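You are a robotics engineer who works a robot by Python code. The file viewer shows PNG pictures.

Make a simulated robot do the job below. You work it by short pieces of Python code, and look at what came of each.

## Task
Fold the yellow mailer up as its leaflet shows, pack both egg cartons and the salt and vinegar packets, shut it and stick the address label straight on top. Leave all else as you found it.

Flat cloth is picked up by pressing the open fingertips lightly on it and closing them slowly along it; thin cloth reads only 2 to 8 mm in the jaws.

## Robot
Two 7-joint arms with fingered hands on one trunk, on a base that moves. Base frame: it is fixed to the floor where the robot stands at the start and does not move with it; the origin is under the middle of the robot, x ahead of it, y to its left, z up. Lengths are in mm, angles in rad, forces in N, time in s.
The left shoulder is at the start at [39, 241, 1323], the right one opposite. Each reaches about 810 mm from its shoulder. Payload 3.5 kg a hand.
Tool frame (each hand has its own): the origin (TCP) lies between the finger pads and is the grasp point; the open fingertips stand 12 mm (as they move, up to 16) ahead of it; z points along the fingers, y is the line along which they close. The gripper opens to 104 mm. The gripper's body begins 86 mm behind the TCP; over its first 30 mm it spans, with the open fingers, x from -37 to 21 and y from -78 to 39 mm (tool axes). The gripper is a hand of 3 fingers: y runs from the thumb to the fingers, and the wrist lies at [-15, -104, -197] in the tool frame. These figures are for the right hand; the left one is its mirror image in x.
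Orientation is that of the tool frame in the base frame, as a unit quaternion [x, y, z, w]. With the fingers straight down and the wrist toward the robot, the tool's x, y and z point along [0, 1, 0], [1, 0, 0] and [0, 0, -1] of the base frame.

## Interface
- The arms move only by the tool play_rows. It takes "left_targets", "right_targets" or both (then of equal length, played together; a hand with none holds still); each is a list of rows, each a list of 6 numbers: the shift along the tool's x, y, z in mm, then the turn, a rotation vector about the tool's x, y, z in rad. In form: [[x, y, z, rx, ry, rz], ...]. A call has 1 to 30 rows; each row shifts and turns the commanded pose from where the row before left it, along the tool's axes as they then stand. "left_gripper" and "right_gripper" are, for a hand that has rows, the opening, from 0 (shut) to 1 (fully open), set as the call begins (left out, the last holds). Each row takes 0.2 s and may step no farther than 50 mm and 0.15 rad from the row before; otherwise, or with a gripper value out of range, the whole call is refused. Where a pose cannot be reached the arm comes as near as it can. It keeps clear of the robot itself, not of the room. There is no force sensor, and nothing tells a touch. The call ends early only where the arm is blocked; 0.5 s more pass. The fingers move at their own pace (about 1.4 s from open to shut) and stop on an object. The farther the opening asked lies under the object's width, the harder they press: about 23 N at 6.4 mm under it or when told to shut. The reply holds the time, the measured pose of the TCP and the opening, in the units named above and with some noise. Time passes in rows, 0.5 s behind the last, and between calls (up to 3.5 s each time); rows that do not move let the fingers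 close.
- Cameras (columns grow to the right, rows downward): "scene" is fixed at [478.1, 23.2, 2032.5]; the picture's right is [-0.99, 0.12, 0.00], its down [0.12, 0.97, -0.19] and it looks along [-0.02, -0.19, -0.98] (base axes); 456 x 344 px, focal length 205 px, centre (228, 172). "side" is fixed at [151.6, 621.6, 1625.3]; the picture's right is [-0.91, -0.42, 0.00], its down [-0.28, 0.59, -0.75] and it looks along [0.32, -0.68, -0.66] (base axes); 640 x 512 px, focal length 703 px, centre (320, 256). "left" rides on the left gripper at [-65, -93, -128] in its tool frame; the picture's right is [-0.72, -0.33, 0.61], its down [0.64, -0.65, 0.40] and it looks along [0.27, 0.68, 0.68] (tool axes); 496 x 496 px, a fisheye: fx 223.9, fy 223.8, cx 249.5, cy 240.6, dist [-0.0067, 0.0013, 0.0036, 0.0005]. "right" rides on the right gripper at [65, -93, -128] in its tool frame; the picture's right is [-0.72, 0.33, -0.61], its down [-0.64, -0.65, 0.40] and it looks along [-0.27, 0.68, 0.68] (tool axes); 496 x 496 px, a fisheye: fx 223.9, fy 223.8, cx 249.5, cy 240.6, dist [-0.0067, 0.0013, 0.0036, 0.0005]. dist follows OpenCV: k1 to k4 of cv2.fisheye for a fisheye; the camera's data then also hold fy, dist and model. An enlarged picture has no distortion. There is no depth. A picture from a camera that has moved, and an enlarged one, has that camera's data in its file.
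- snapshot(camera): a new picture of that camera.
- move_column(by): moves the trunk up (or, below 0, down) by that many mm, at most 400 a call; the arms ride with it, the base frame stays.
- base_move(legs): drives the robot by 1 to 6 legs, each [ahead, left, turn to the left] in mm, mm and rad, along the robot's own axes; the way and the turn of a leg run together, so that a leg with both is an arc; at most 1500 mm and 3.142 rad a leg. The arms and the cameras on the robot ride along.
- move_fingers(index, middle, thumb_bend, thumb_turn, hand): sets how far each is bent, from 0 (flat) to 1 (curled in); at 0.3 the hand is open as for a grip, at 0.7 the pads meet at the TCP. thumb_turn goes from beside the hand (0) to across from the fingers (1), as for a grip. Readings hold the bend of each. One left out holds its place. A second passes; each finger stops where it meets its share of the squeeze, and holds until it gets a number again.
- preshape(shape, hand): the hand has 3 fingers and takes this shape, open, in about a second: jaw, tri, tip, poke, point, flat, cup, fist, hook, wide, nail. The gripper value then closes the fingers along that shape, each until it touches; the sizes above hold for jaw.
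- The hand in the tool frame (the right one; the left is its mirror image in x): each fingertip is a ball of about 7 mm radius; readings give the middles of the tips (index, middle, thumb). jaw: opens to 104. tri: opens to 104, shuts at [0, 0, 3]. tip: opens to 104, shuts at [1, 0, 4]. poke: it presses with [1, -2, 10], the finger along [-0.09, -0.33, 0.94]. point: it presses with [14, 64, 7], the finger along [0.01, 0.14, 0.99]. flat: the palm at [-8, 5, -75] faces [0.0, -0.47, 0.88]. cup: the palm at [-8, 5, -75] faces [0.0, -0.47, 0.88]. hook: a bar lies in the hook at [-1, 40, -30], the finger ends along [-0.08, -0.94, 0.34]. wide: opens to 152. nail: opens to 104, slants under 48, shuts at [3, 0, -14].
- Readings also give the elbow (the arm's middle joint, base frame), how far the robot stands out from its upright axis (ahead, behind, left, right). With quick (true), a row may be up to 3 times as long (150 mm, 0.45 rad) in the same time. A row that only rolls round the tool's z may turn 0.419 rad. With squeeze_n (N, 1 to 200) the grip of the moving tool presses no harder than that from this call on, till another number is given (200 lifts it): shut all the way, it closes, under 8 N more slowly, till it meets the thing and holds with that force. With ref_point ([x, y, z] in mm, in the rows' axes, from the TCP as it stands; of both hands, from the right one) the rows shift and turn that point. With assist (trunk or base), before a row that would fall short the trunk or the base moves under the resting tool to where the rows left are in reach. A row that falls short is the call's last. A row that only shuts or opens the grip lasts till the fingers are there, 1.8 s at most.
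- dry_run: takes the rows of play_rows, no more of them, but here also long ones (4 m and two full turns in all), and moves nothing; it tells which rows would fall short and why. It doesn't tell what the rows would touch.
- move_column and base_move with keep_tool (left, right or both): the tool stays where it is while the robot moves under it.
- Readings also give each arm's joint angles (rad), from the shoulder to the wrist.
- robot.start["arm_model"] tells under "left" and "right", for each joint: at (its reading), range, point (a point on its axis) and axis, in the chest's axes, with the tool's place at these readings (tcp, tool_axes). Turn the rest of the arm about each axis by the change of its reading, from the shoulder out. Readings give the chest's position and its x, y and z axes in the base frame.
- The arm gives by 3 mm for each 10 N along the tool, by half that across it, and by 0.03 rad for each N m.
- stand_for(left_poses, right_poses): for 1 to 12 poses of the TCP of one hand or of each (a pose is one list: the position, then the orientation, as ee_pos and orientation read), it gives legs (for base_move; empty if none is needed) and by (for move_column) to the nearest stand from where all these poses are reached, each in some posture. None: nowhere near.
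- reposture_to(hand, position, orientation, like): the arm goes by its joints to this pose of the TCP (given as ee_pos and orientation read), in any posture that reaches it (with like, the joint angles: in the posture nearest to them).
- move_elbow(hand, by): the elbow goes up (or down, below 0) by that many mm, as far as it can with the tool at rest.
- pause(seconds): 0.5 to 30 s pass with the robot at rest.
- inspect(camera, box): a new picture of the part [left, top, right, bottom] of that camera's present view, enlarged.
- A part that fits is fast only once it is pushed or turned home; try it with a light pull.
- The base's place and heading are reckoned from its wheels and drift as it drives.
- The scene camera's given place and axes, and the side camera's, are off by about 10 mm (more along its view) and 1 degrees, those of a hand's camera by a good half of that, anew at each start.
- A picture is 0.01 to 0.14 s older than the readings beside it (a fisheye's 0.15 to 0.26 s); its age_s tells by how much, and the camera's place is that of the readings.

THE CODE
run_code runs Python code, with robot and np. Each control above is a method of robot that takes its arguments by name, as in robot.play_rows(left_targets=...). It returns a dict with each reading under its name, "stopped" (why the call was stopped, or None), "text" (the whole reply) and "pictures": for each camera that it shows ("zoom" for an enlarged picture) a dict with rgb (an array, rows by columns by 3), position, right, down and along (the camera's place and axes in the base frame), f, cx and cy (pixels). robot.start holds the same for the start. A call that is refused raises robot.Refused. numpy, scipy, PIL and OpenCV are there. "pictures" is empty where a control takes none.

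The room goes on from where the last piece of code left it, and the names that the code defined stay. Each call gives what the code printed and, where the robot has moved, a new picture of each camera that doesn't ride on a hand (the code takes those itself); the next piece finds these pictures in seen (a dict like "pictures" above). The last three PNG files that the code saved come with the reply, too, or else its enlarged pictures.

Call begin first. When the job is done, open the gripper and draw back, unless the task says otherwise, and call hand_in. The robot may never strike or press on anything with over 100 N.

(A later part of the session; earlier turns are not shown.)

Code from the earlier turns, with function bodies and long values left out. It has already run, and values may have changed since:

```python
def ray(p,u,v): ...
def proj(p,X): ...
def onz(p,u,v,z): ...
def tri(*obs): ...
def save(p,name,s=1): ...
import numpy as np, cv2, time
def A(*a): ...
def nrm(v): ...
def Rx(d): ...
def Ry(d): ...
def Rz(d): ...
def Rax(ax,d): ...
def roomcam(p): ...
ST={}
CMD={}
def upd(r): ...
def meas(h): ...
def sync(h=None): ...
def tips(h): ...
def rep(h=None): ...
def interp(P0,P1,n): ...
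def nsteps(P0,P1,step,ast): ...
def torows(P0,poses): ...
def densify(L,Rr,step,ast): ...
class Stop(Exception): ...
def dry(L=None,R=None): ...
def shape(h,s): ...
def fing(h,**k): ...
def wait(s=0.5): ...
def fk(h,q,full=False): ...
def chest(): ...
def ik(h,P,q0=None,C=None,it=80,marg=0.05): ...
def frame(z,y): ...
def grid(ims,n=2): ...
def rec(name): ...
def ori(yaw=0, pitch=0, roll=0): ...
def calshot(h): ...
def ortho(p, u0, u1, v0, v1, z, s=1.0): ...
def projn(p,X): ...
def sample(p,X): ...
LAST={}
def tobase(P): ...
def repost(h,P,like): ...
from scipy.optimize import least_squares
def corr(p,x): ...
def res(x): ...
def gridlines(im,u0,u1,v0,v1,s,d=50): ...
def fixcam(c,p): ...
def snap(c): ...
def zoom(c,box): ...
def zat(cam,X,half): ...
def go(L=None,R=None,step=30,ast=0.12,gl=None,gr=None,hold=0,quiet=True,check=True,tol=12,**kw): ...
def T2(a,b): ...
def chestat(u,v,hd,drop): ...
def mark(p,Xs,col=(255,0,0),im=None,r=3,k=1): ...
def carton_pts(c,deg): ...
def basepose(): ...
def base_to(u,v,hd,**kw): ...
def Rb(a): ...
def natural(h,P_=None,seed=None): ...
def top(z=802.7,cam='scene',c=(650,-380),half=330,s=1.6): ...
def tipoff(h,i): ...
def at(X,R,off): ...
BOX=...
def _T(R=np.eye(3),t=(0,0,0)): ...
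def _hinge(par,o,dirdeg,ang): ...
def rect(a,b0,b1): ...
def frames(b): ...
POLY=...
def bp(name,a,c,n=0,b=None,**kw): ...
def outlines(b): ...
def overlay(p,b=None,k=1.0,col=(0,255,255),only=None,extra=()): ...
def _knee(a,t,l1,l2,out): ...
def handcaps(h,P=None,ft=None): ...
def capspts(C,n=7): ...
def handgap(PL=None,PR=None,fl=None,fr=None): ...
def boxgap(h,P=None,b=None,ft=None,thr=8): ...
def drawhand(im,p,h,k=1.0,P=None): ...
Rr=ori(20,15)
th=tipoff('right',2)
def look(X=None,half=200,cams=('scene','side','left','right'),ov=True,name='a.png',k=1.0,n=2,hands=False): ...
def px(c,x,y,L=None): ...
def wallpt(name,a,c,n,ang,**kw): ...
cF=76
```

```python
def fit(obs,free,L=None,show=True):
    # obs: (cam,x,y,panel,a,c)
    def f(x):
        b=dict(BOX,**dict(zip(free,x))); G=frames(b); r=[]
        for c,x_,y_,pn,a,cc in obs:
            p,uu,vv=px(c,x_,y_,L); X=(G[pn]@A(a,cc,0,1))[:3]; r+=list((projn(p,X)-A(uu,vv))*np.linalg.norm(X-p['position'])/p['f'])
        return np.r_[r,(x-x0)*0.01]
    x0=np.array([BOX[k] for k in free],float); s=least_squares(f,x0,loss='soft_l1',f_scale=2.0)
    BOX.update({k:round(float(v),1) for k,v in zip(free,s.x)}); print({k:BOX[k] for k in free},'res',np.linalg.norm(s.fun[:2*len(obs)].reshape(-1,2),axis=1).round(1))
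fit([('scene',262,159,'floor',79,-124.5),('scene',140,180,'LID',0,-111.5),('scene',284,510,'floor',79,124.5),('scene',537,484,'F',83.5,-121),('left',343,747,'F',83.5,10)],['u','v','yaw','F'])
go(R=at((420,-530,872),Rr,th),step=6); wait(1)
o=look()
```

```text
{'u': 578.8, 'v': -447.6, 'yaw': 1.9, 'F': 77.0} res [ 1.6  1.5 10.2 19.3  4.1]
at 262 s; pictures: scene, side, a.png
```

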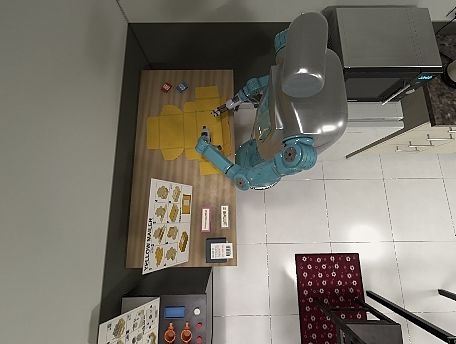

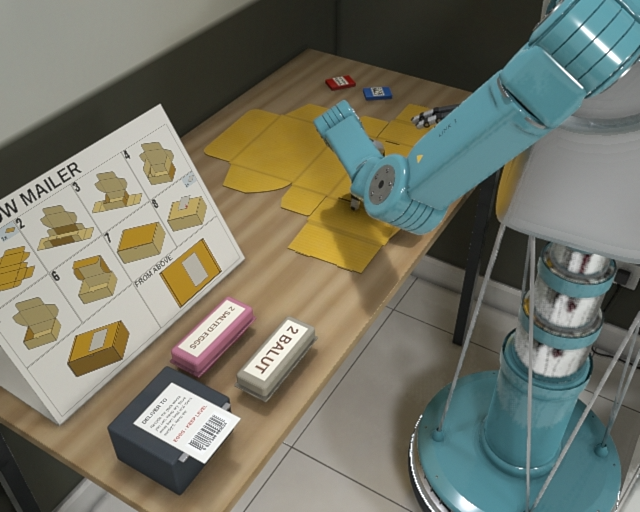

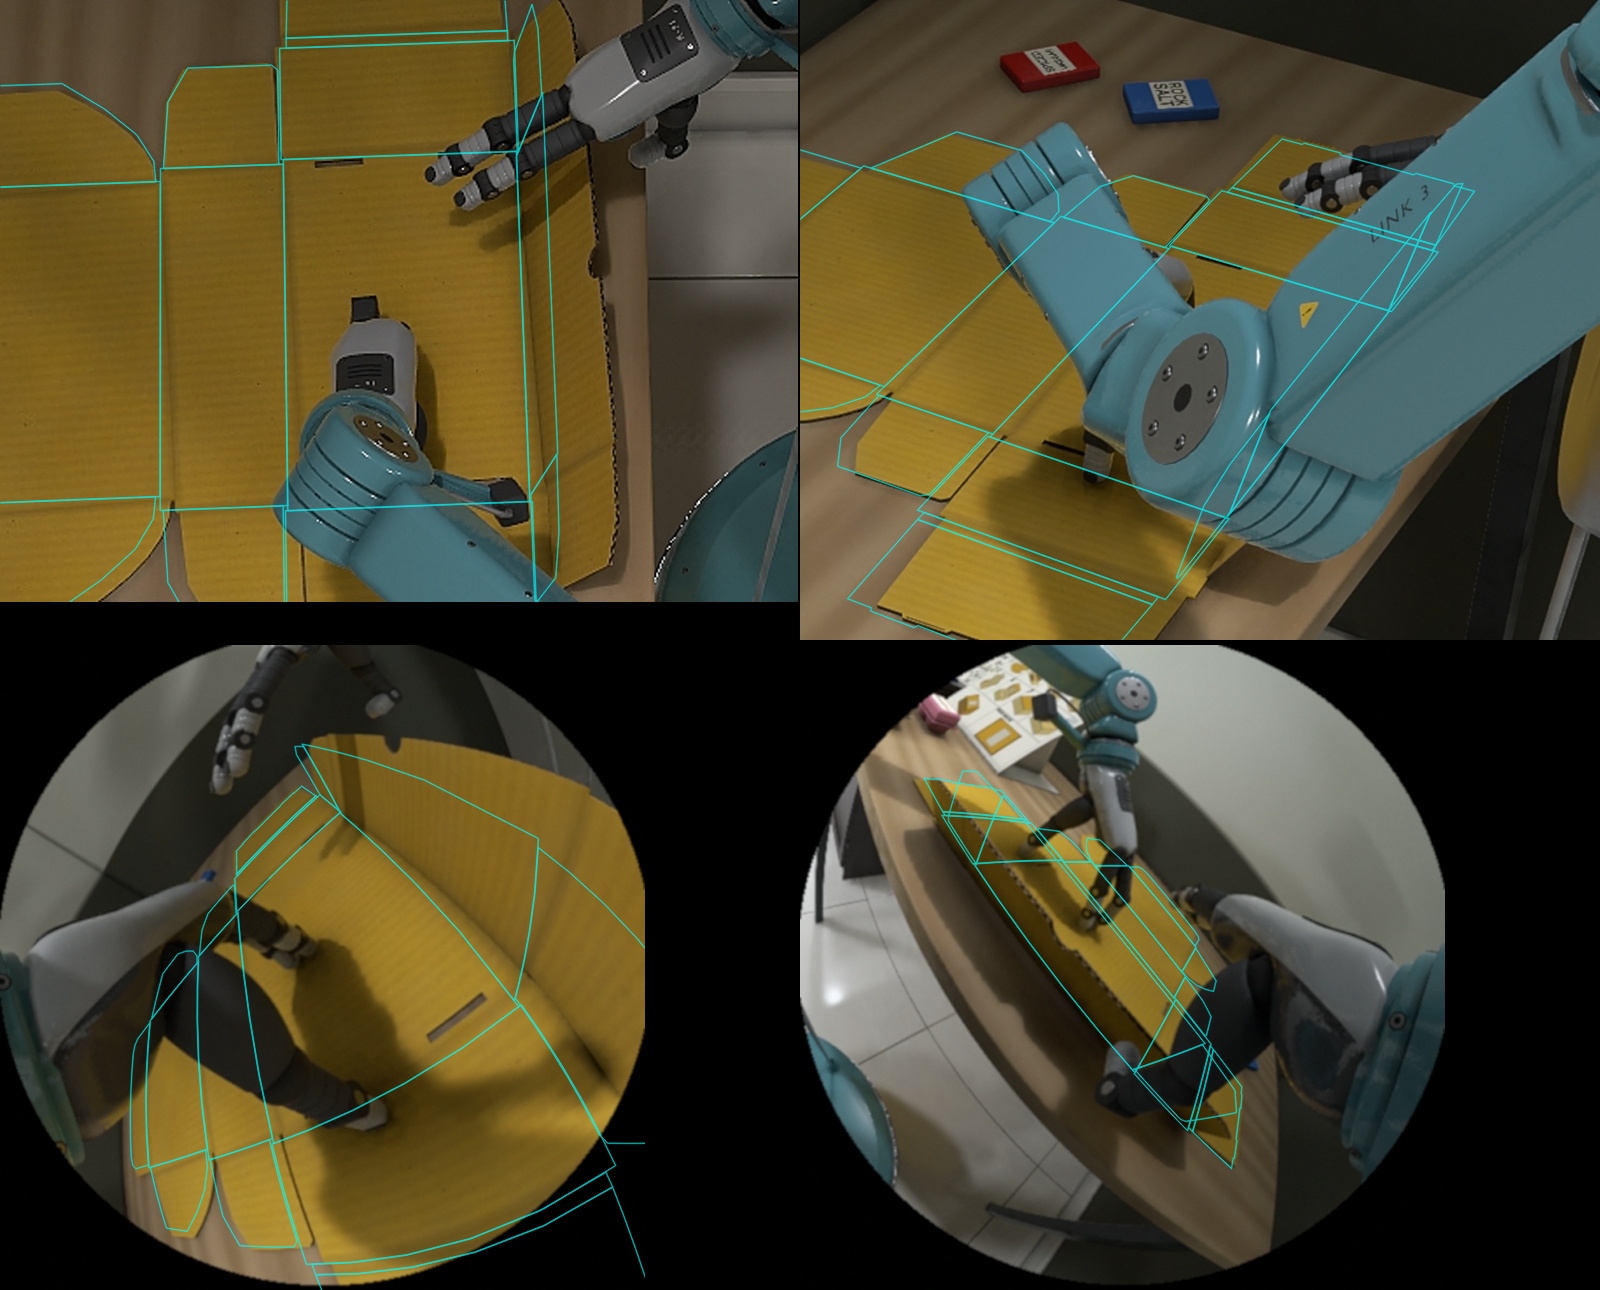

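```python
lib3=r'''
def Rx(d): c,s=np.cos(np.radians(d)),np.sin(np.radians(d)); return np.array([[1,0,0],[0,c,-s],[0,s,c]])
def Ry(d): c,s=np.cos(np.radians(d)),np.sin(np.radians(d)); return np.array([[c,0,s],[0,1,0],[-s,0,c]])
def Rz(d): c,s=np.cos(np.radians(d)),np.sin(np.radians(d)); return np.array([[c,-s,0],[s,c,0],[0,0,1]])
SAMP={};HULL={};DENSE={}
for _k,_pl in POLY.items():
    _q=np.array(_pl,float); _S=[]
    for _i in range(len(_q)):
        _a,_b=_q[_i],_q[(_i+1)%len(_q)]; _L=np.linalg.norm(_b-_a)
        if _L<10 or (_k!='floor' and _a[0]==0 and _b[0]==0) or _k in('PL','PR'): continue
        for _t in (np.arange(int(_L/9))+0.5)/int(_L/9): _S.append(np.r_[_a+(_b-_a)*_t,0,(_b-_a)/_L,0])
    SAMP[_k]=np.array(_S).reshape(-1,6)
    _h=cv2.convexHull(_q.astype(np.float32))[:,0].astype(float); _d=np.roll(_h,-1,0)-_h; _n=np.c_[_d[:,1],-_d[:,0]]; _n/=np.linalg.norm(_n,axis=1)[:,None]
    _n*=np.sign(((_h-_h.mean(0))*_n).sum(1))[:,None]; HULL[_k]=(_n,(_h*_n).sum(1))
    _qq=np.vstack([_q,_q[:1]]); _D=np.vstack([np.linspace(_qq[i],_qq[i+1],max(2,int(np.linalg.norm(_qq[i]-_qq[i+1])/20)),endpoint=False) for i in range(len(_q))]); DENSE[_k]=np.c_[_D,np.zeros(len(_D))]
def visible(X,G,o,m=2.5):
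    vis=np.ones(len(X),bool); dist=np.linalg.norm(X-o,axis=1)
    for k in POLY:
        R,t=G[k][:3,:3],G[k][:3,3]; ol=(o-t)@R; Xl=(X-t)@R; dz=ol[2]-Xl[:,2]; s=ol[2]/np.where(abs(dz)<1e-6,1e-6,dz)
        H=ol[:2]+(Xl[:,:2]-ol[:2])*s[:,None]; n,c=HULL[k]
        vis&=~((s>0)&((1-s)*dist>4)&(abs(Xl[:,2])>m)&((H@n.T-c).max(1)<-0.7))
    return vis
def prep(p):
    if 'yel' in p: return
    im=cv2.GaussianBlur(p['rgb'],(0,0),0.8); hsv=cv2.cvtColor(im,cv2.COLOR_RGB2HSV); H,S,V=[hsv[...,i].astype(int) for i in range(3)]
    p['yel']=(H>=14)&(H<=30)&(S>165)&(V>25); p['wood']=(H>=7)&(H<=21)&(S>65)&(S<135)&(V>50)
    near=cv2.dilate(p['yel'].astype(np.uint8),np.ones((5,5)))>0; rob=cv2.dilate(((H>60)&(H<130)&(S>60)).astype(np.uint8),np.ones((7,7)))>0
    L=np.log(im[...,:2].astype(np.float32).mean(2)+15); Sat=S.astype(np.float32)/400; p['ge']={}
    for sg in(1.0,2.0,4.0):
        J=0
        for ch in(L,Sat):
            c=cv2.GaussianBlur(ch,(0,0),0.8); gx=cv2.Sobel(c,cv2.CV_32F,1,0)/8; gy=cv2.Sobel(c,cv2.CV_32F,0,1)/8; J=J+np.dstack([gx*gx,gx*gy,gy*gy])
        mag=np.sqrt(J[...,0]+J[...,2])+1e-6; w=np.tanh(np.maximum(mag-0.008,0)/0.03)/mag**2*(near&~rob)
        p['ge'][sg]=cv2.GaussianBlur((J*w[...,None]).astype(np.float32),(0,0),sg)*(1+sg*0.35)
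def score(b,L,sg):
    G=frames(b); X=np.vstack([SAMP[k][:,:3]@G[k][:3,:3].T+G[k][:3,3] for k in POLY]); D=np.vstack([SAMP[k][:,3:]@G[k][:3,:3].T for k in POLY])
    Q=[DENSE[k]@G[k][:3,:3].T+G[k][:3,3] for k in POLY]; cuts=np.cumsum([len(q) for q in Q])[:-1]; Q=np.vstack(Q); tot=0
    for p in L.values():
        Hh,Ww=p['yel'].shape; v=visible(X,G,p['position']); a=projn(p,X[v]); d=projn(p,X[v]+D[v])-a; ln=np.linalg.norm(d,axis=1)+1e-9; d/=ln[:,None]
        fs=np.minimum(1,ln*np.linalg.norm(X[v]-p['position'],axis=1)/p['f'])
        J=cv2.remap(p['ge'][sg],(a[None,:,0]-0.5).astype(np.float32),(a[None,:,1]-0.5).astype(np.float32),cv2.INTER_LINEAR)[0]
        e=J[:,0]*d[:,1]**2-2*J[:,1]*d[:,0]*d[:,1]+J[:,2]*d[:,0]**2; e=2*e-J[:,0]-J[:,2]; tot+=(np.clip(e,0,0.7)*fs).sum()
        M=np.zeros((Hh,Ww),np.uint8)
        for q in np.split(np.clip(projn(p,Q),-2000,3000),cuts): cv2.fillPoly(M,[((q-0.5)*8).astype(np.int32)],1,8,3)
        mm=np.linalg.norm(A(b['u'],b['v'],830)-p['position'])/p['f']
        tot-=(np.count_nonzero(M[p['wood']])+p['yel'].sum()-np.count_nonzero(M[p['yel']]))*mm*mm/150
    return tot
def afit(free,L=None,wide=(),rng=36,cams=None):
    L=L or LAST['look']; L={c:p for c,p in L.items() if not cams or c in cams}
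    for p in L.values(): prep(p)
    b=dict(BOX); free=free.split() if isinstance(free,str) else free; wide=wide.split() if isinstance(wide,str) else wide
    sc={'yaw':0.4,'tx':0.4,'ty':0.4,'B':0.6,'LID':0.7,'z':0.7}
    for sg,st,its in((4.0,4.0,2),(2.0,2.0,2),(1.0,0.8,2)):
        for it in range(its):
            for k in free:
                s=st*sc.get(k,1.0); base=b[k]
                if k in wide and it==1 and sg==4.0:
                    c=base+np.arange(-rng,rng+1,3.0); b[k]=float(c[np.argmax([score(dict(b,**{k:x}),L,sg) for x in c])]); continue
                best=score(b,L,sg)
                for dr in(1,-1):
                    moved=False
                    for j in range(6):
                        t=score(dict(b,**{k:b[k]+dr*s}),L,sg)
                        if t>best: best=t; b[k]+=dr*s; moved=True
                        else: break
                    if moved: break
    BOX.update({k:round(float(b[k]),1) for k in free}); print({k:BOX[k] for k in free})
def overlay(p,b=None,k=1.0,col=(0,255,255),only=None,extra=()):
    b=b or BOX; im=cv2.resize(p['rgb'],None,fx=k,fy=k,interpolation=cv2.INTER_CUBIC); o=im.copy(); G=frames(b)
    for n in POLY:
        S=SAMP[n]
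        if not len(S): continue
        X=S[:,:3]@G[n][:3,:3].T+G[n][:3,3]; D=S[:,3:]@G[n][:3,:3].T; v=visible(X,G,p['position'])
        for a,c in zip(projn(p,X[v]-2*D[v]),projn(p,X[v]+2*D[v])):
            if abs(np.r_[a,c]).max()<3000: cv2.line(o,tuple(((a*k-0.5)*16).astype(int).tolist()),tuple(((c*k-0.5)*16).astype(int).tolist()),col,1,cv2.LINE_AA,4)
    for X in extra: cv2.circle(o,tuple((projn(p,X)*k).astype(int).tolist()),3,(255,0,0),1)
    return cv2.addWeighted(o,0.8,im,0.2,0)
def show(L=None,name='a.png',ov=True,n=2):
    L=L or LAST['look']; save(grid([overlay(p,k=p['k']) if ov else cv2.resize(p['rgb'],None,fx=p['k'],fy=p['k'],interpolation=cv2.INTER_CUBIC) for p in L.values()],n),name)
'''
open('lib3.py','w').write(lib3); exec(lib3)
t0=time.time(); BOX['F']=55; afit('u v yaw F ty',wide='F'); print(time.time()-t0); show()
```

```text
{'u': 573.6, 'v': -450.8, 'yaw': 4.3, 'F': 58.2, 'ty': 0.0}
1.9089248180389404
at 262 s; pictures: a.png
```

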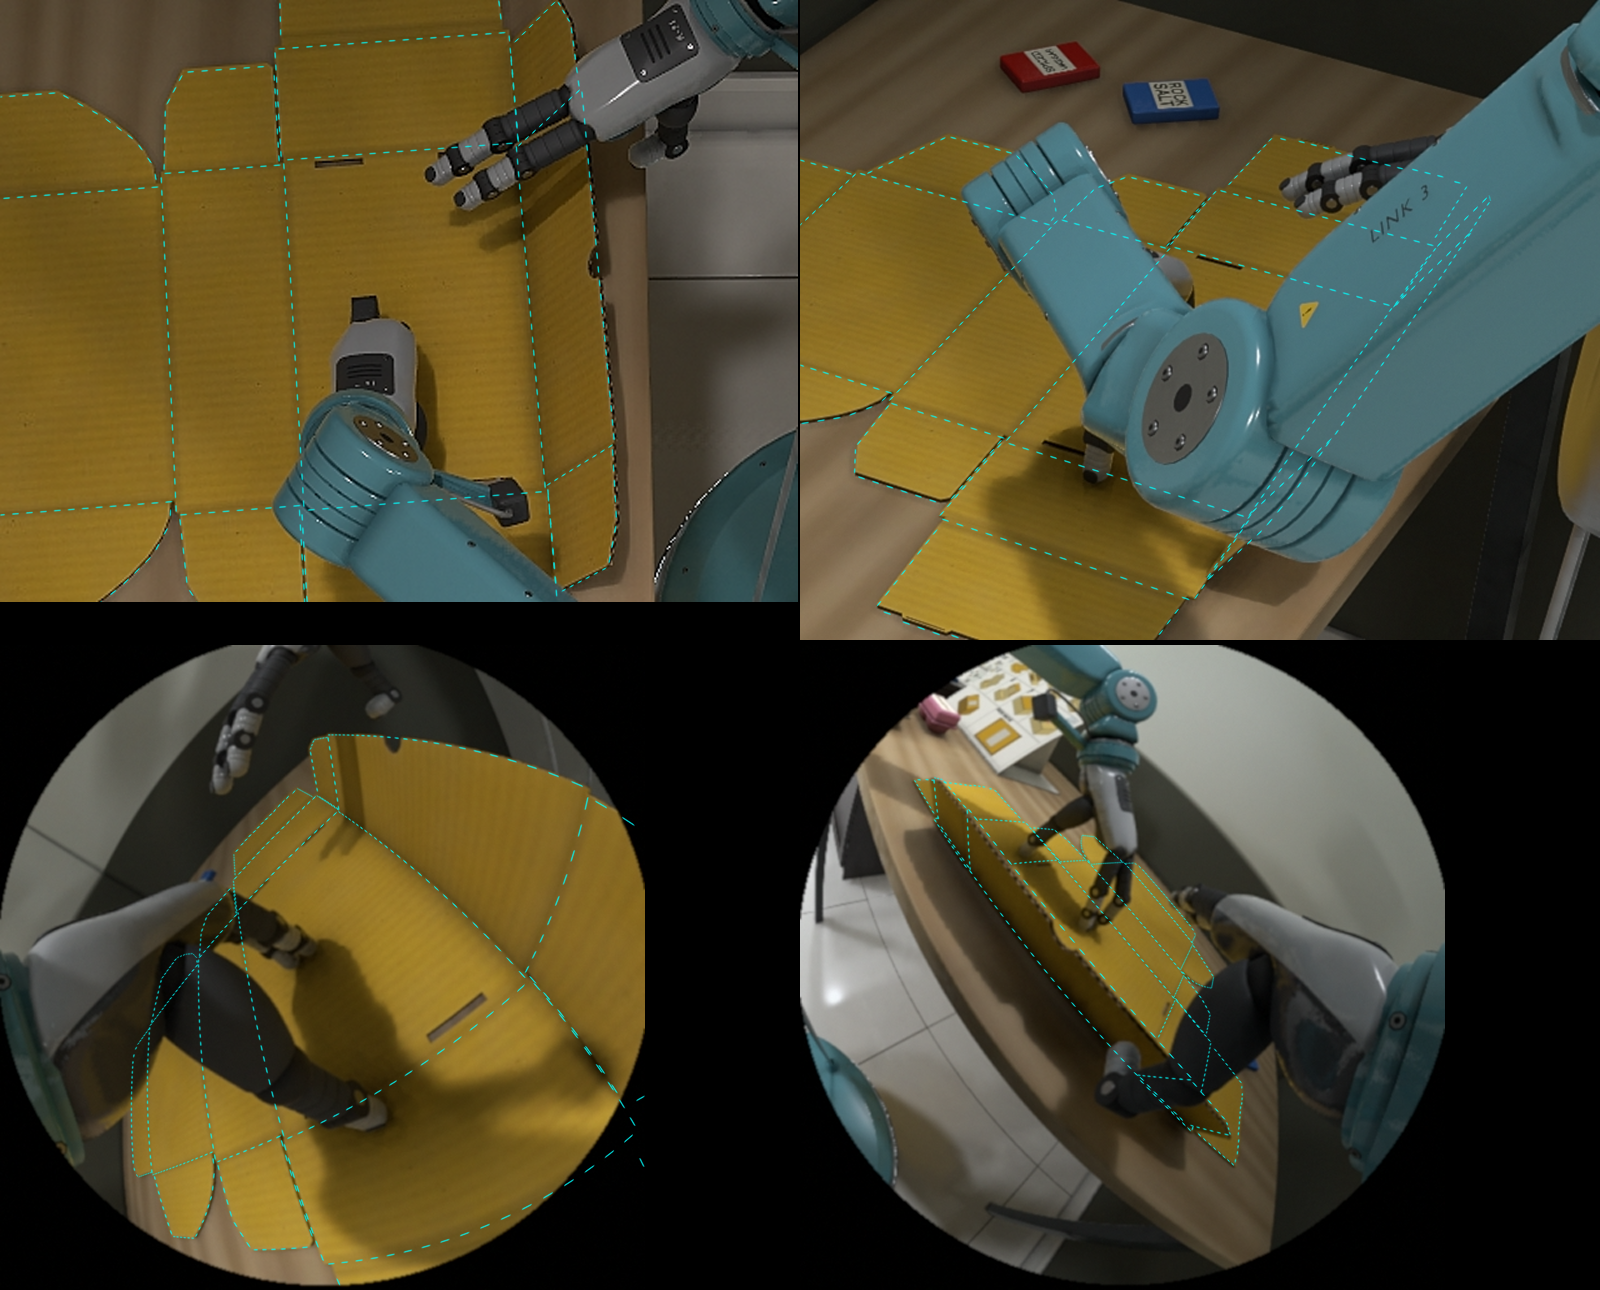

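```python
go(L=(CMD['left'][0]+A(0,0,110),None),R=(CMD['right'][0]+A(10,-20,70),None),step=20)
shape('right','jaw'); go(L=(None,None),R=(None,None),gl=0.42,gr=0.42,hold=4)
def pinchF(Y,roll,pitch=15,a=62,b=None):
    b=b or BOX; return (bp('F',a,-Y,0,b),ori(b['yaw'],pitch,roll))
print(ori(0,15,25)[:,2],ori(0,15,-25)[:,2])
PL=pinchF(78,-25); PR=pinchF(-78,25)
print(handgap(PL,PR),boxgap('left',PL),boxgap('right',PR))
B2=dict(BOX,u=530,v=-380,yaw=0)
def up(P,d): return (P[0]+A(0,0,d),P[1])
def back(P,d): return (P[0]-P[1][:,2]*d,P[1])
print(dry(L=[back(PL,70),PL,pinchF(78,-25,b=B2)],R=[back(PR,70),PR,pinchF(-78,25,b=B2)]))
```

```text
[ 0.23  0.42 -0.88] [ 0.23 -0.42 -0.88]
(108, 'cam', 'cam') [] []
left hand would fall short: row 4, 5 (row 4: the arm would meet the robot's body; short by 24.0 mm and 0.244 rad; another posture of the arm reaches the last pose; with assist the robot looks for a place from which the rows are in reach)
left fingertips at the last pose, as now bent (base frame): [[407.0, -358.0, 861.0], [411.0, -343.0, 854.0], [352.0, -346.0, 844.0]]
right fingertips at the last pose, as now bent (base frame): [[390.0, -499.0, 861.0], [391.0, -515.0, 855.0], [334.0, -498.0, 844.0]]
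at 270 s; pictures: scene, side
```

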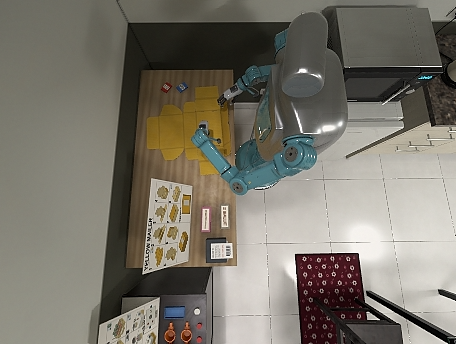

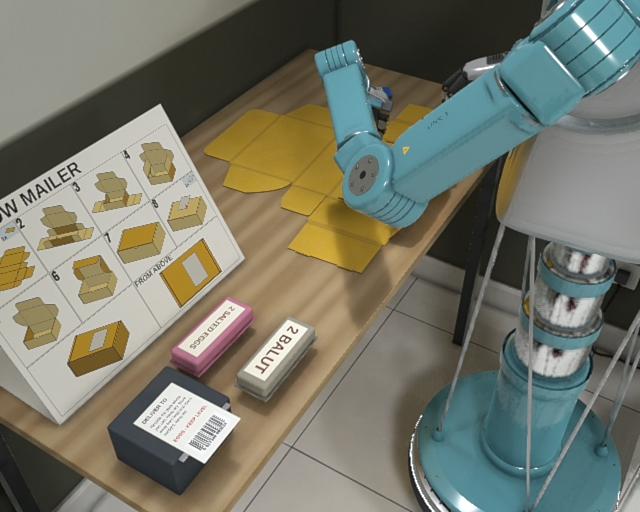

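```python
def ok(**k):
    t=dry(**k); return 'ok' if 'every row is in reach' in t else t.split('\n')[0][:150]
for roll,pitch in [(25,0),(35,5),(45,10),(50,15),(40,0)]:
    PL=pinchF(85,-roll,pitch); PR=pinchF(-85,roll,pitch); B2=dict(BOX,u=540,v=-380,yaw=0)
    print(roll,pitch,handgap(PL,PR),boxgap('left',PL),ok(L=[up(PL,70),PL,pinchF(85,-roll,pitch,b=B2)],R=[up(PR,70),PR,pinchF(-85,roll,pitch,b=B2)]))
```

```text
25 0 (122, 'cam', 'cam') [] left hand would fall short: row 4 (row 4: the arm would meet the robot's body; short by 6.0 mm and 0.087 rad; another posture of the arm reaches the l
35 5 (141, 'index2', 'index2') [] ok
45 10 (141, 'index2', 'index2') [] ok
50 15 (141, 'index2', 'index2') [] ok
40 0 (141, 'index2', 'index2') [] ok
at 270 s; pictures: scene, side
```

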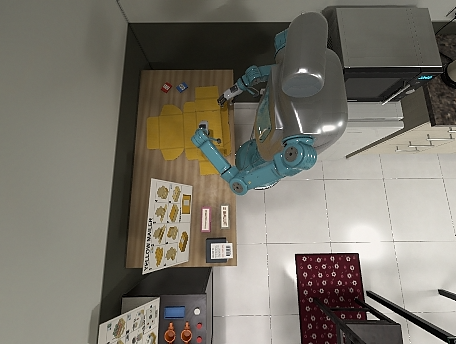

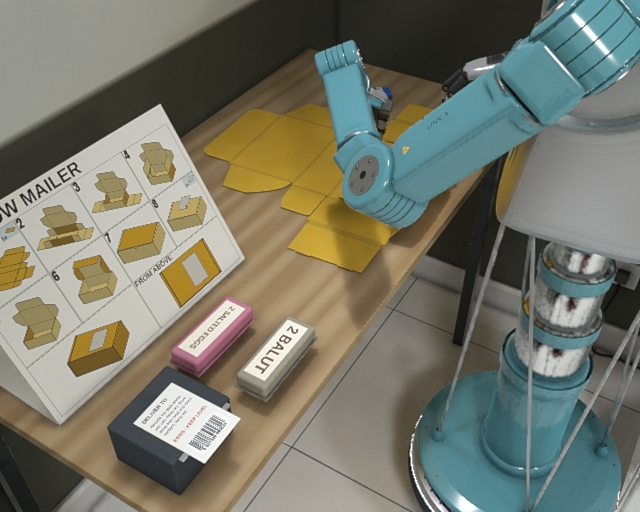

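```python
roll,pitch=46,16
PL=pinchF(80,-roll,pitch,64); PR=pinchF(-80,roll,pitch,64)
upv=bp('F',120,0)-bp('F',64,0)
go(L=[(PL[0]+upv+A(20,0,30),PL[1]),(PL[0]+upv*0.7,PL[1])],R=[(PR[0]+upv+A(20,0,30),PR[1]),(PR[0]+upv*0.7,PR[1])])
go(L=PL,R=PR,step=10); rep()
go(L=(None,None),R=(None,None),gl=0,gr=0,squeeze_n=10); go(L=(None,None),R=(None,None),hold=2); rep(); print(ST['left_fingertips'],ST['right_fingertips'])
o=look(); afit('u v yaw F ty'); show()
```

```text
DRY: ["left hand would fall short: row 13, 14 (row 13: the arm would meet the robot's body; short by 4.0 mm and 0.052 rad; another posture of the arm reaches the last pose; with assist the robot looks for a place from which the rows are in reach)", 'left fingertips at the last pose, as now bent (base frame): [[414.0, -437.0, 899.0], [418.0, -425.0, 887.0], [359.0, -430.0, 879.0]]']
Traceback (most recent call last):
  File "code43", line 4, in <module>
    go(L=[(PL[0]+upv+A(20,0,30),PL[1]),(PL[0]+upv*0.7,PL[1])],R=[(PR[0]+upv+A(20,0,30),PR[1]),(PR[0]+upv*0.7,PR[1])])
    ~~^^^^^^^^^^^^^^^^^^^^^^^^^^^^^^^^^^^^^^^^^^^^^^^^^^^^^^^^^^^^^^^^^^^^^^^^^^^^^^^^^^^^^^^^^^^^^^^^^^^^^^^^^^^^^^^
  File "code18", line 26, in go
    if 'every row is in reach' not in t: print('DRY:',t.split('\n')[0:2]); raise Stop('dry')
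                                                                           ^^^^^^^^^^^^^^^^^
Stop: dry
at 270 s; pictures: scene, side
```

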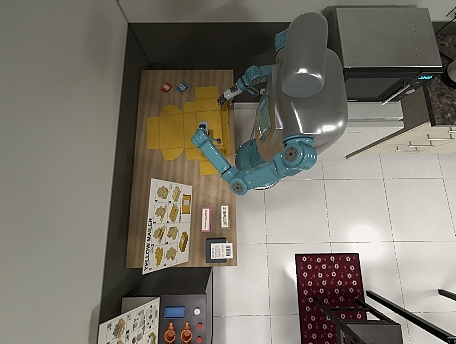

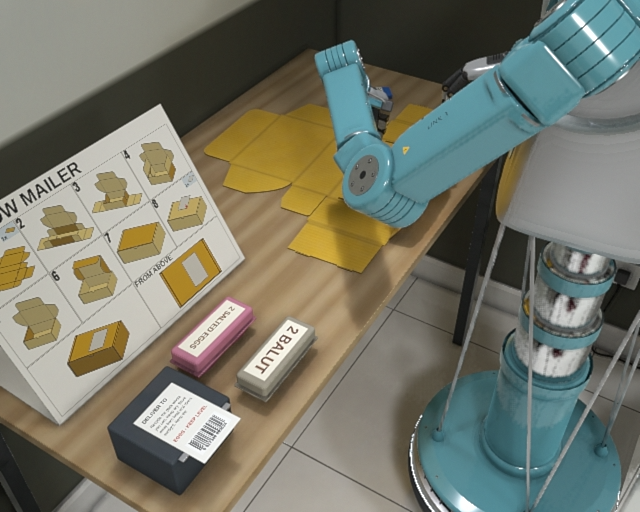

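```python
upd(robot.move_column(by=30)); sync()
roll,pitch=46,12
PL=pinchF(92,-roll,pitch,64); PR=pinchF(-92,roll,pitch,64)
go(L=[(PL[0]+A(15,20,80),PL[1]),(PL[0]+A(-5,5,35),PL[1])],R=[(PR[0]+A(15,-20,80),PR[1]),(PR[0]+A(-5,-5,35),PR[1])])
go(L=PL,R=PR,step=10); rep()
go(L=(None,None),R=(None,None),gl=0,gr=0,squeeze_n=10); go(L=(None,None),R=(None,None),hold=2); rep(); print(ST['left_fingertips'],ST['right_fingertips'])
o=look(); afit('u v yaw F ty'); show()
```

```text
left tcp [ 453.7 -367.2  857.1] err [-0.6  0.3  1.3] [ 0.4  0.  -0.2] w 44.0 bend [0.53, 0.54, 0.52, 1.0] q [-0.4   0.16 -0.5   1.8   0.31 -0.21  0.45] elb [  87.  -90. 1054.]
right tcp [ 466.1 -550.7  855.7] err [-2.   0.3 -0.1] [-0.2  0.2  0.2] w 44.1 bend [0.54, 0.53, 0.53, 1.0] q [ 0.04  1.04 -1.06  1.75  1.    0.3   0.55] elb [ 217. -852. 1161.]
left tcp [ 454.2 -367.2  856.7] err [-0.1  0.3  0.9] [ 0.2 -0.2 -0.3] w 3.3 bend [0.72, 0.69, 0.67, 1.0] q [-0.4   0.16 -0.5   1.8   0.31 -0.21  0.45] elb [  87.  -90. 1054.]
right tcp [ 466.3 -550.9  856.2] err [-1.8  0.1  0.4] [-0.3  0.1  0. ] w 3.1 bend [0.71, 0.69, 0.67, 1.0] q [ 0.04  1.05 -1.06  1.75  1.    0.31  0.54] elb [ 217. -852. 1161.]
[[-6.1, 1.4, 2.0], [11.5, 7.0, 3.9], [0.3, -11.2, 2.8]] [[6.4, 2.1, 3.5], [-11.5, 8.2, 4.6], [-0.7, -10.5, 1.6]]
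{'u': 572.0, 'v': -450.0, 'yaw': 4.3, 'F': 59.0, 'ty': 0.0}
at 279 s; pictures: scene, side, a.png
```

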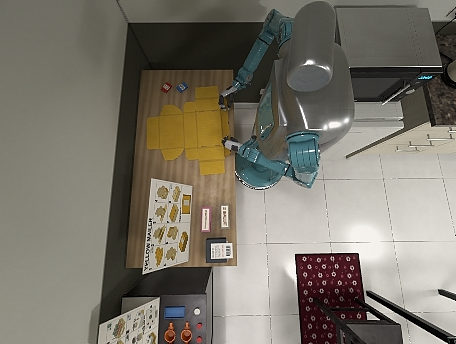

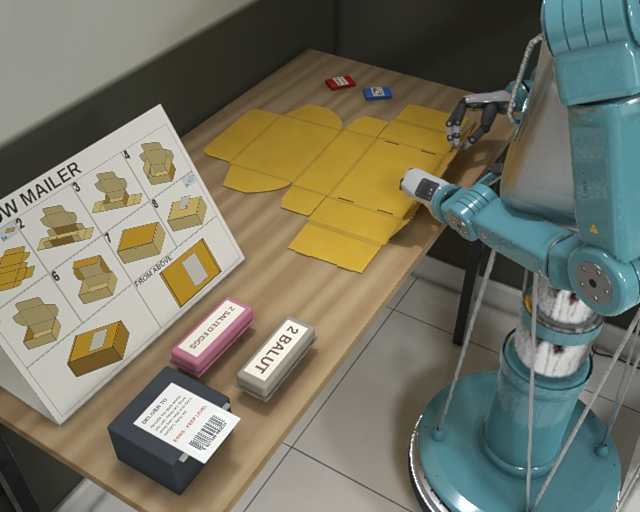

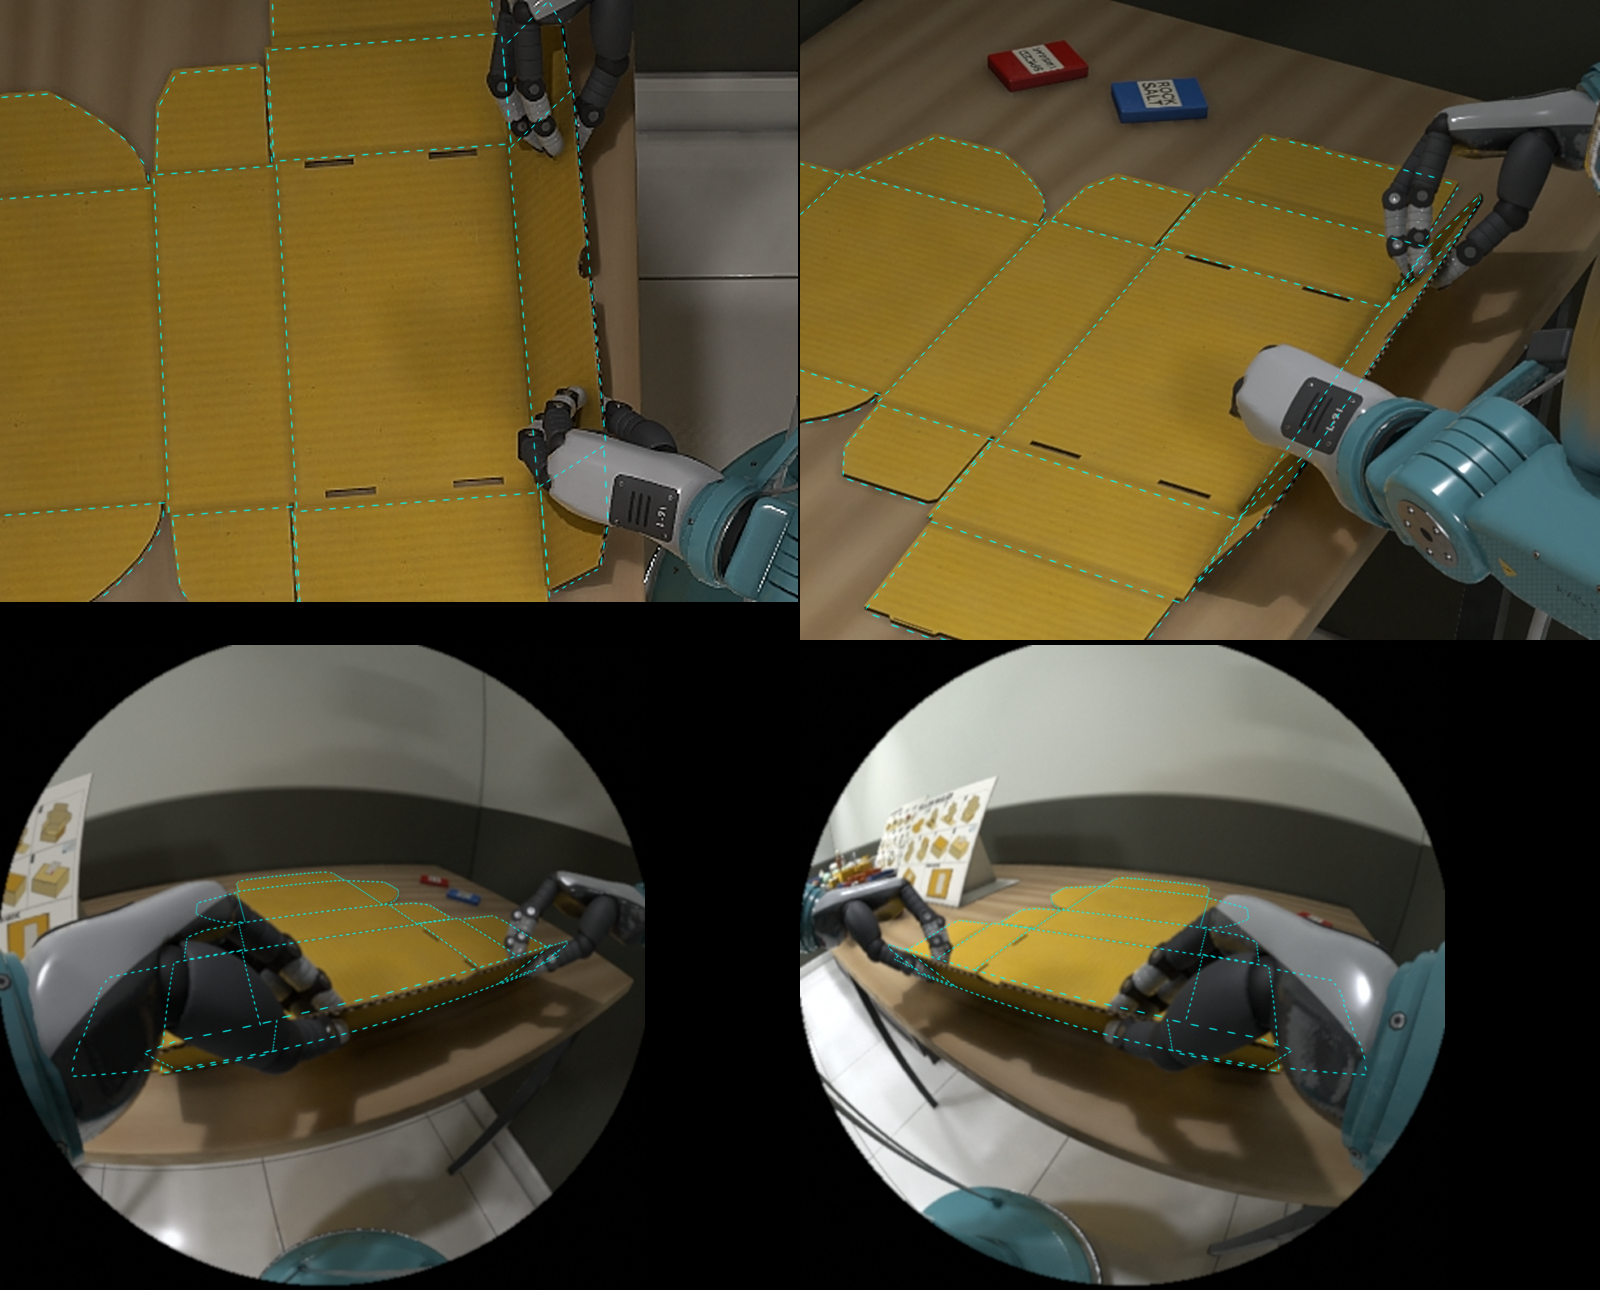

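```python
def carry(b2,hands=('left','right'),n=6,b1=None):
    b1=b1 or BOX; F1=np.linalg.inv(frames(b1)['floor']); out={h:[] for h in hands}
    for i in range(1,n+1):
        b={k:b1[k]+(b2[k]-b1[k])*i/n for k in b1}; M=frames(b)['floor']@F1
        for h in hands: out[h].append((M[:3,:3]@CMD[h][0]+M[:3,3],M[:3,:3]@CMD[h][1]))
    return dict(L=out.get('left'),R=out.get('right'))
for u_,y_ in [(545,-12),(555,-12),(565,-15)]:
    B2=dict(BOX,u=u_,v=-385,yaw=y_); print(u_,ok(**carry(B2)))
    if ok(**carry(B2))=='ok': break
go(**carry(B2),step=8,ast=0.03); BOX.update(B2); rep()
o=look(half=260); afit('u v yaw F ty'); show()
```

```text
545 ok
left tcp [ 454.6 -272.7  857.4] err [-0.6  0.1  1.6] [ 0.1 -0.2 -0.1] w 3.7 bend [0.72, 0.7, 0.67, 1.0] q [ 0.03  0.82 -0.98  1.78  0.71  0.06  0.64] elb [ 207.   79. 1108.]
right tcp [ 417.2 -452.7  857.9] err [0.3 0.1 2.1] [-0.4 -0.1  0. ] w 2.2 bend [0.71, 0.69, 0.68, 1.0] q [-0.66  0.21 -0.27  1.92  1.1  -0.12 -0.3 ] elb [  28. -664. 1089.]
{'u': 545.4, 'v': -382.6, 'yaw': -11.2, 'F': 59.4, 'ty': 0.0}
at 283 s; pictures: scene, side, a.png
```

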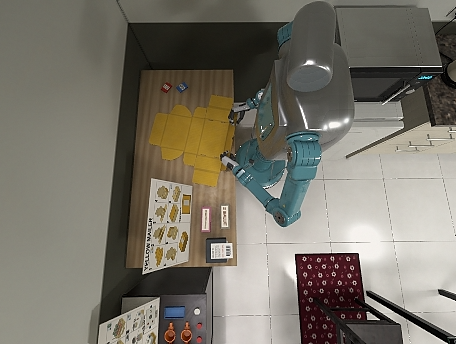

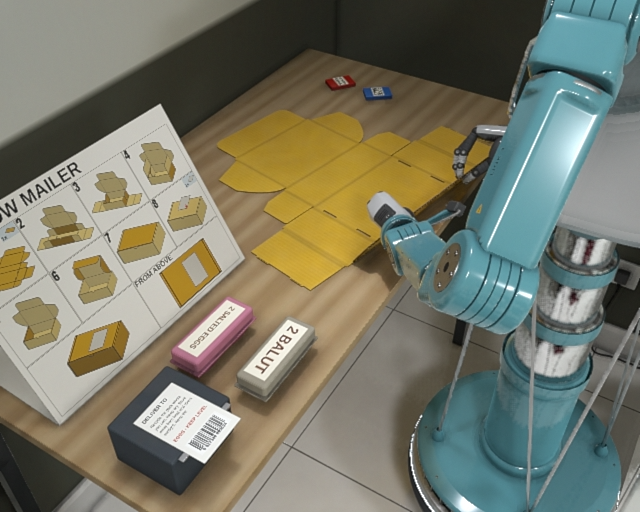

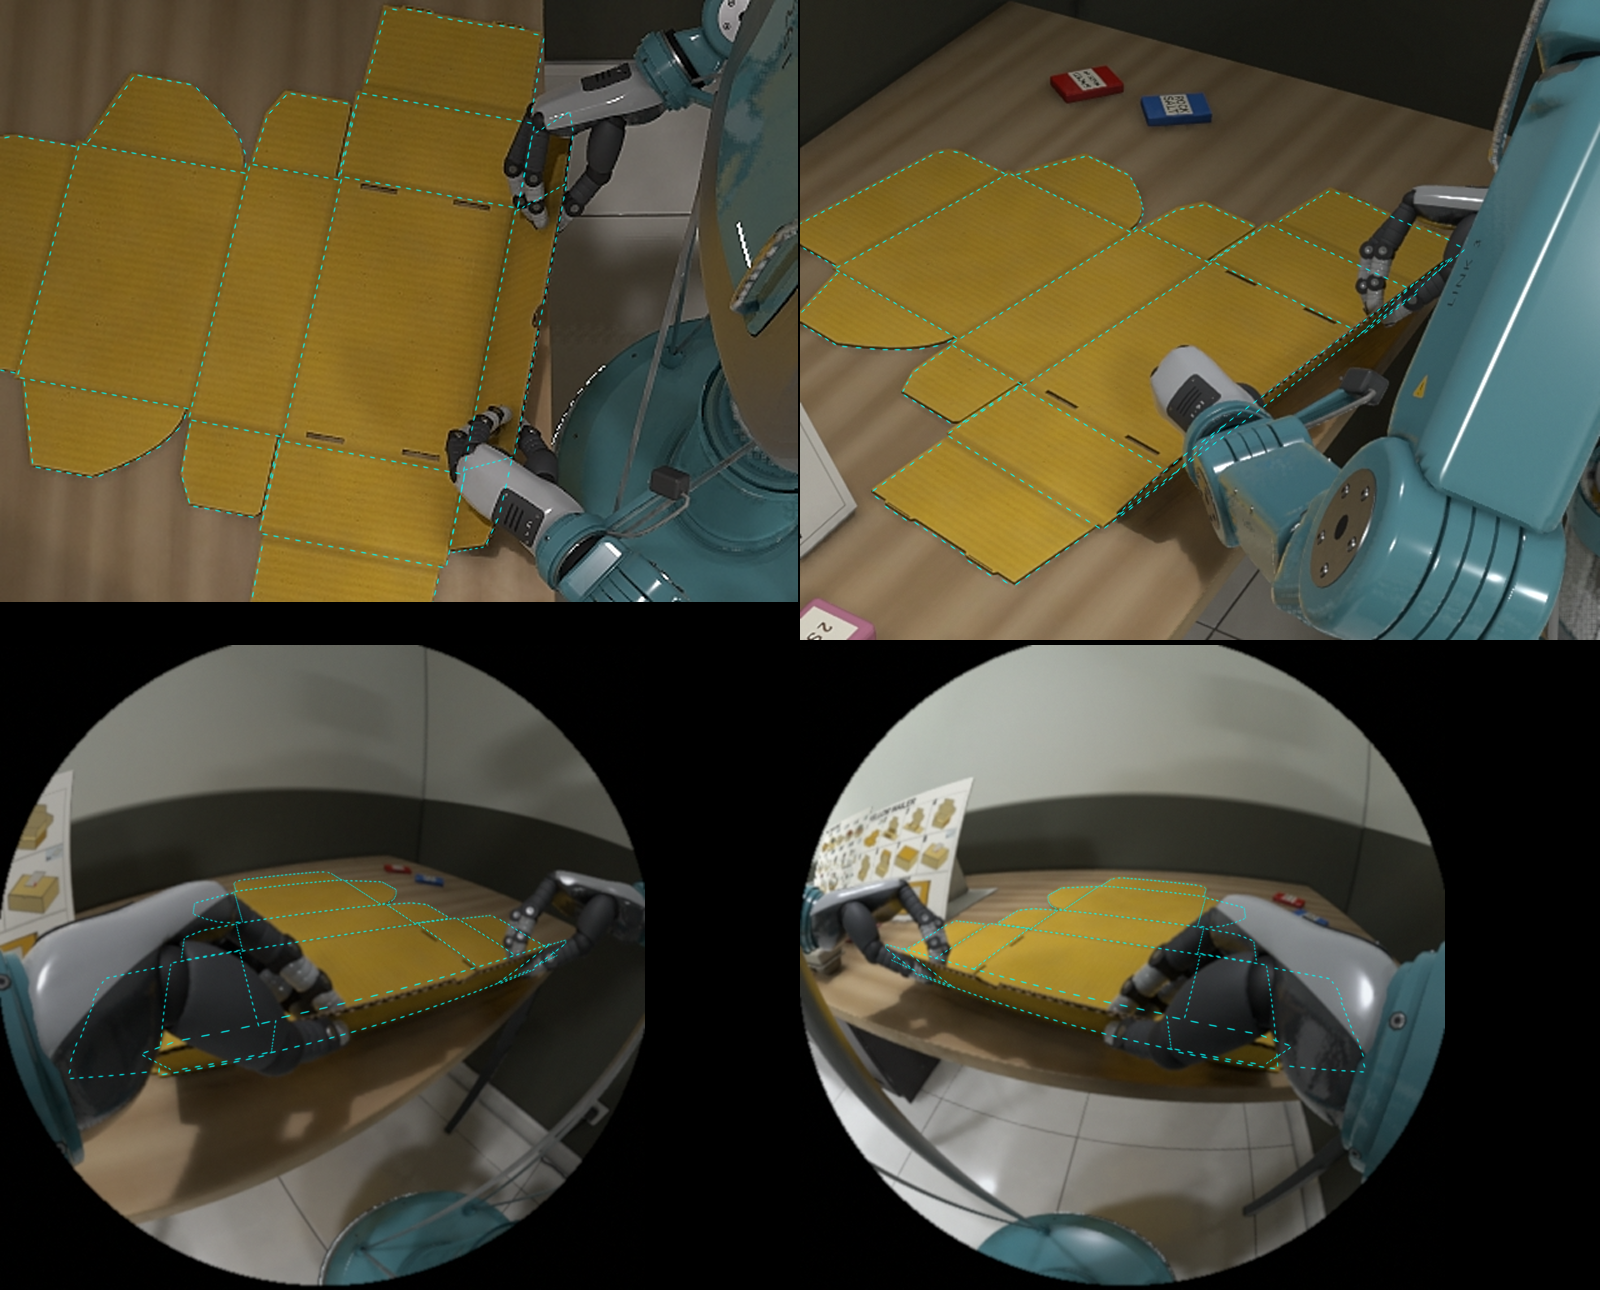

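```python
go(R=(None,None),gr=0.4)
go(R=[(CMD['right'][0]+A(5,-10,45),None),(CMD['right'][0]+A(60,-90,90),None),(A(580,-660,940),ori(45,5))],step=25)
upd(robot.move_column(by=-30,keep_tool='both')); 
shape('right','flat'); wait(1); print(ST['right_fingertips']); rep()
def rotP(P,pt,ax,deg): M=Rax(ax,deg); return (pt+M@(P[0]-pt),M@P[1])
G=frames(BOX); hp=bp('F',0,0); axY=G['floor'][:3,1]
P0=CMD['left']
go(L=[rotP(P0,hp,axY,-d) for d in (5,10,15,20,24)],step=4,ast=0.04); rep('left')
def tiltback(ty):
    # floor tilted about front crease
    b=dict(BOX,ty=-ty); b['z']=801.4+79*np.sin(np.radians(ty)); return b
o=look(bp('B',0,0),300,ov=False)
BOX0=dict(BOX); BOX.update(tiltback(12)); BOX['F']=48; afit('ty z u v yaw F B LID',wide='F B'); show()
```

```text
[[10.5, 93.4, -20.6], [-11.2, 106.4, -19.8], [41.6, 56.6, -47.4]]
left tcp [ 454.7 -271.1  857.6] err [-0.5  1.7  1.8] [ 0.1 -0.3 -0. ] w 3.8 bend [0.72, 0.7, 0.66, 1.0] q [-0.06  0.85 -0.84  1.92  0.76 -0.05  0.56] elb [ 193.   90. 1086.]
right tcp [ 579.4 -660.4  941.1] err [-0.6 -0.4  1.1] [0.  0.1 0.1] w 0.0 bend [0.01, 0.0, 0.32, 0.0] q [ 0.09  0.96 -0.21  1.93  1.24 -0.96 -0.45] elb [ 241. -849. 1126.]
left tcp [ 436.1 -269.   841.3] err [-0.  -0.   2.8] [-0.1 -0.1 -0.2] w 3.8 bend [0.72, 0.7, 0.67, 1.0] q [-0.1   0.78 -0.96  1.65  0.49  0.56  0.5 ] elb [ 179.   70. 1071.]
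{'ty': -1.3, 'z': 802.1, 'u': 546.2, 'v': -382.6, 'yaw': -11.2, 'F': 38.0, 'B': -1.9, 'LID': 0.0}
at 295 s; pictures: scene, side, a.png
```

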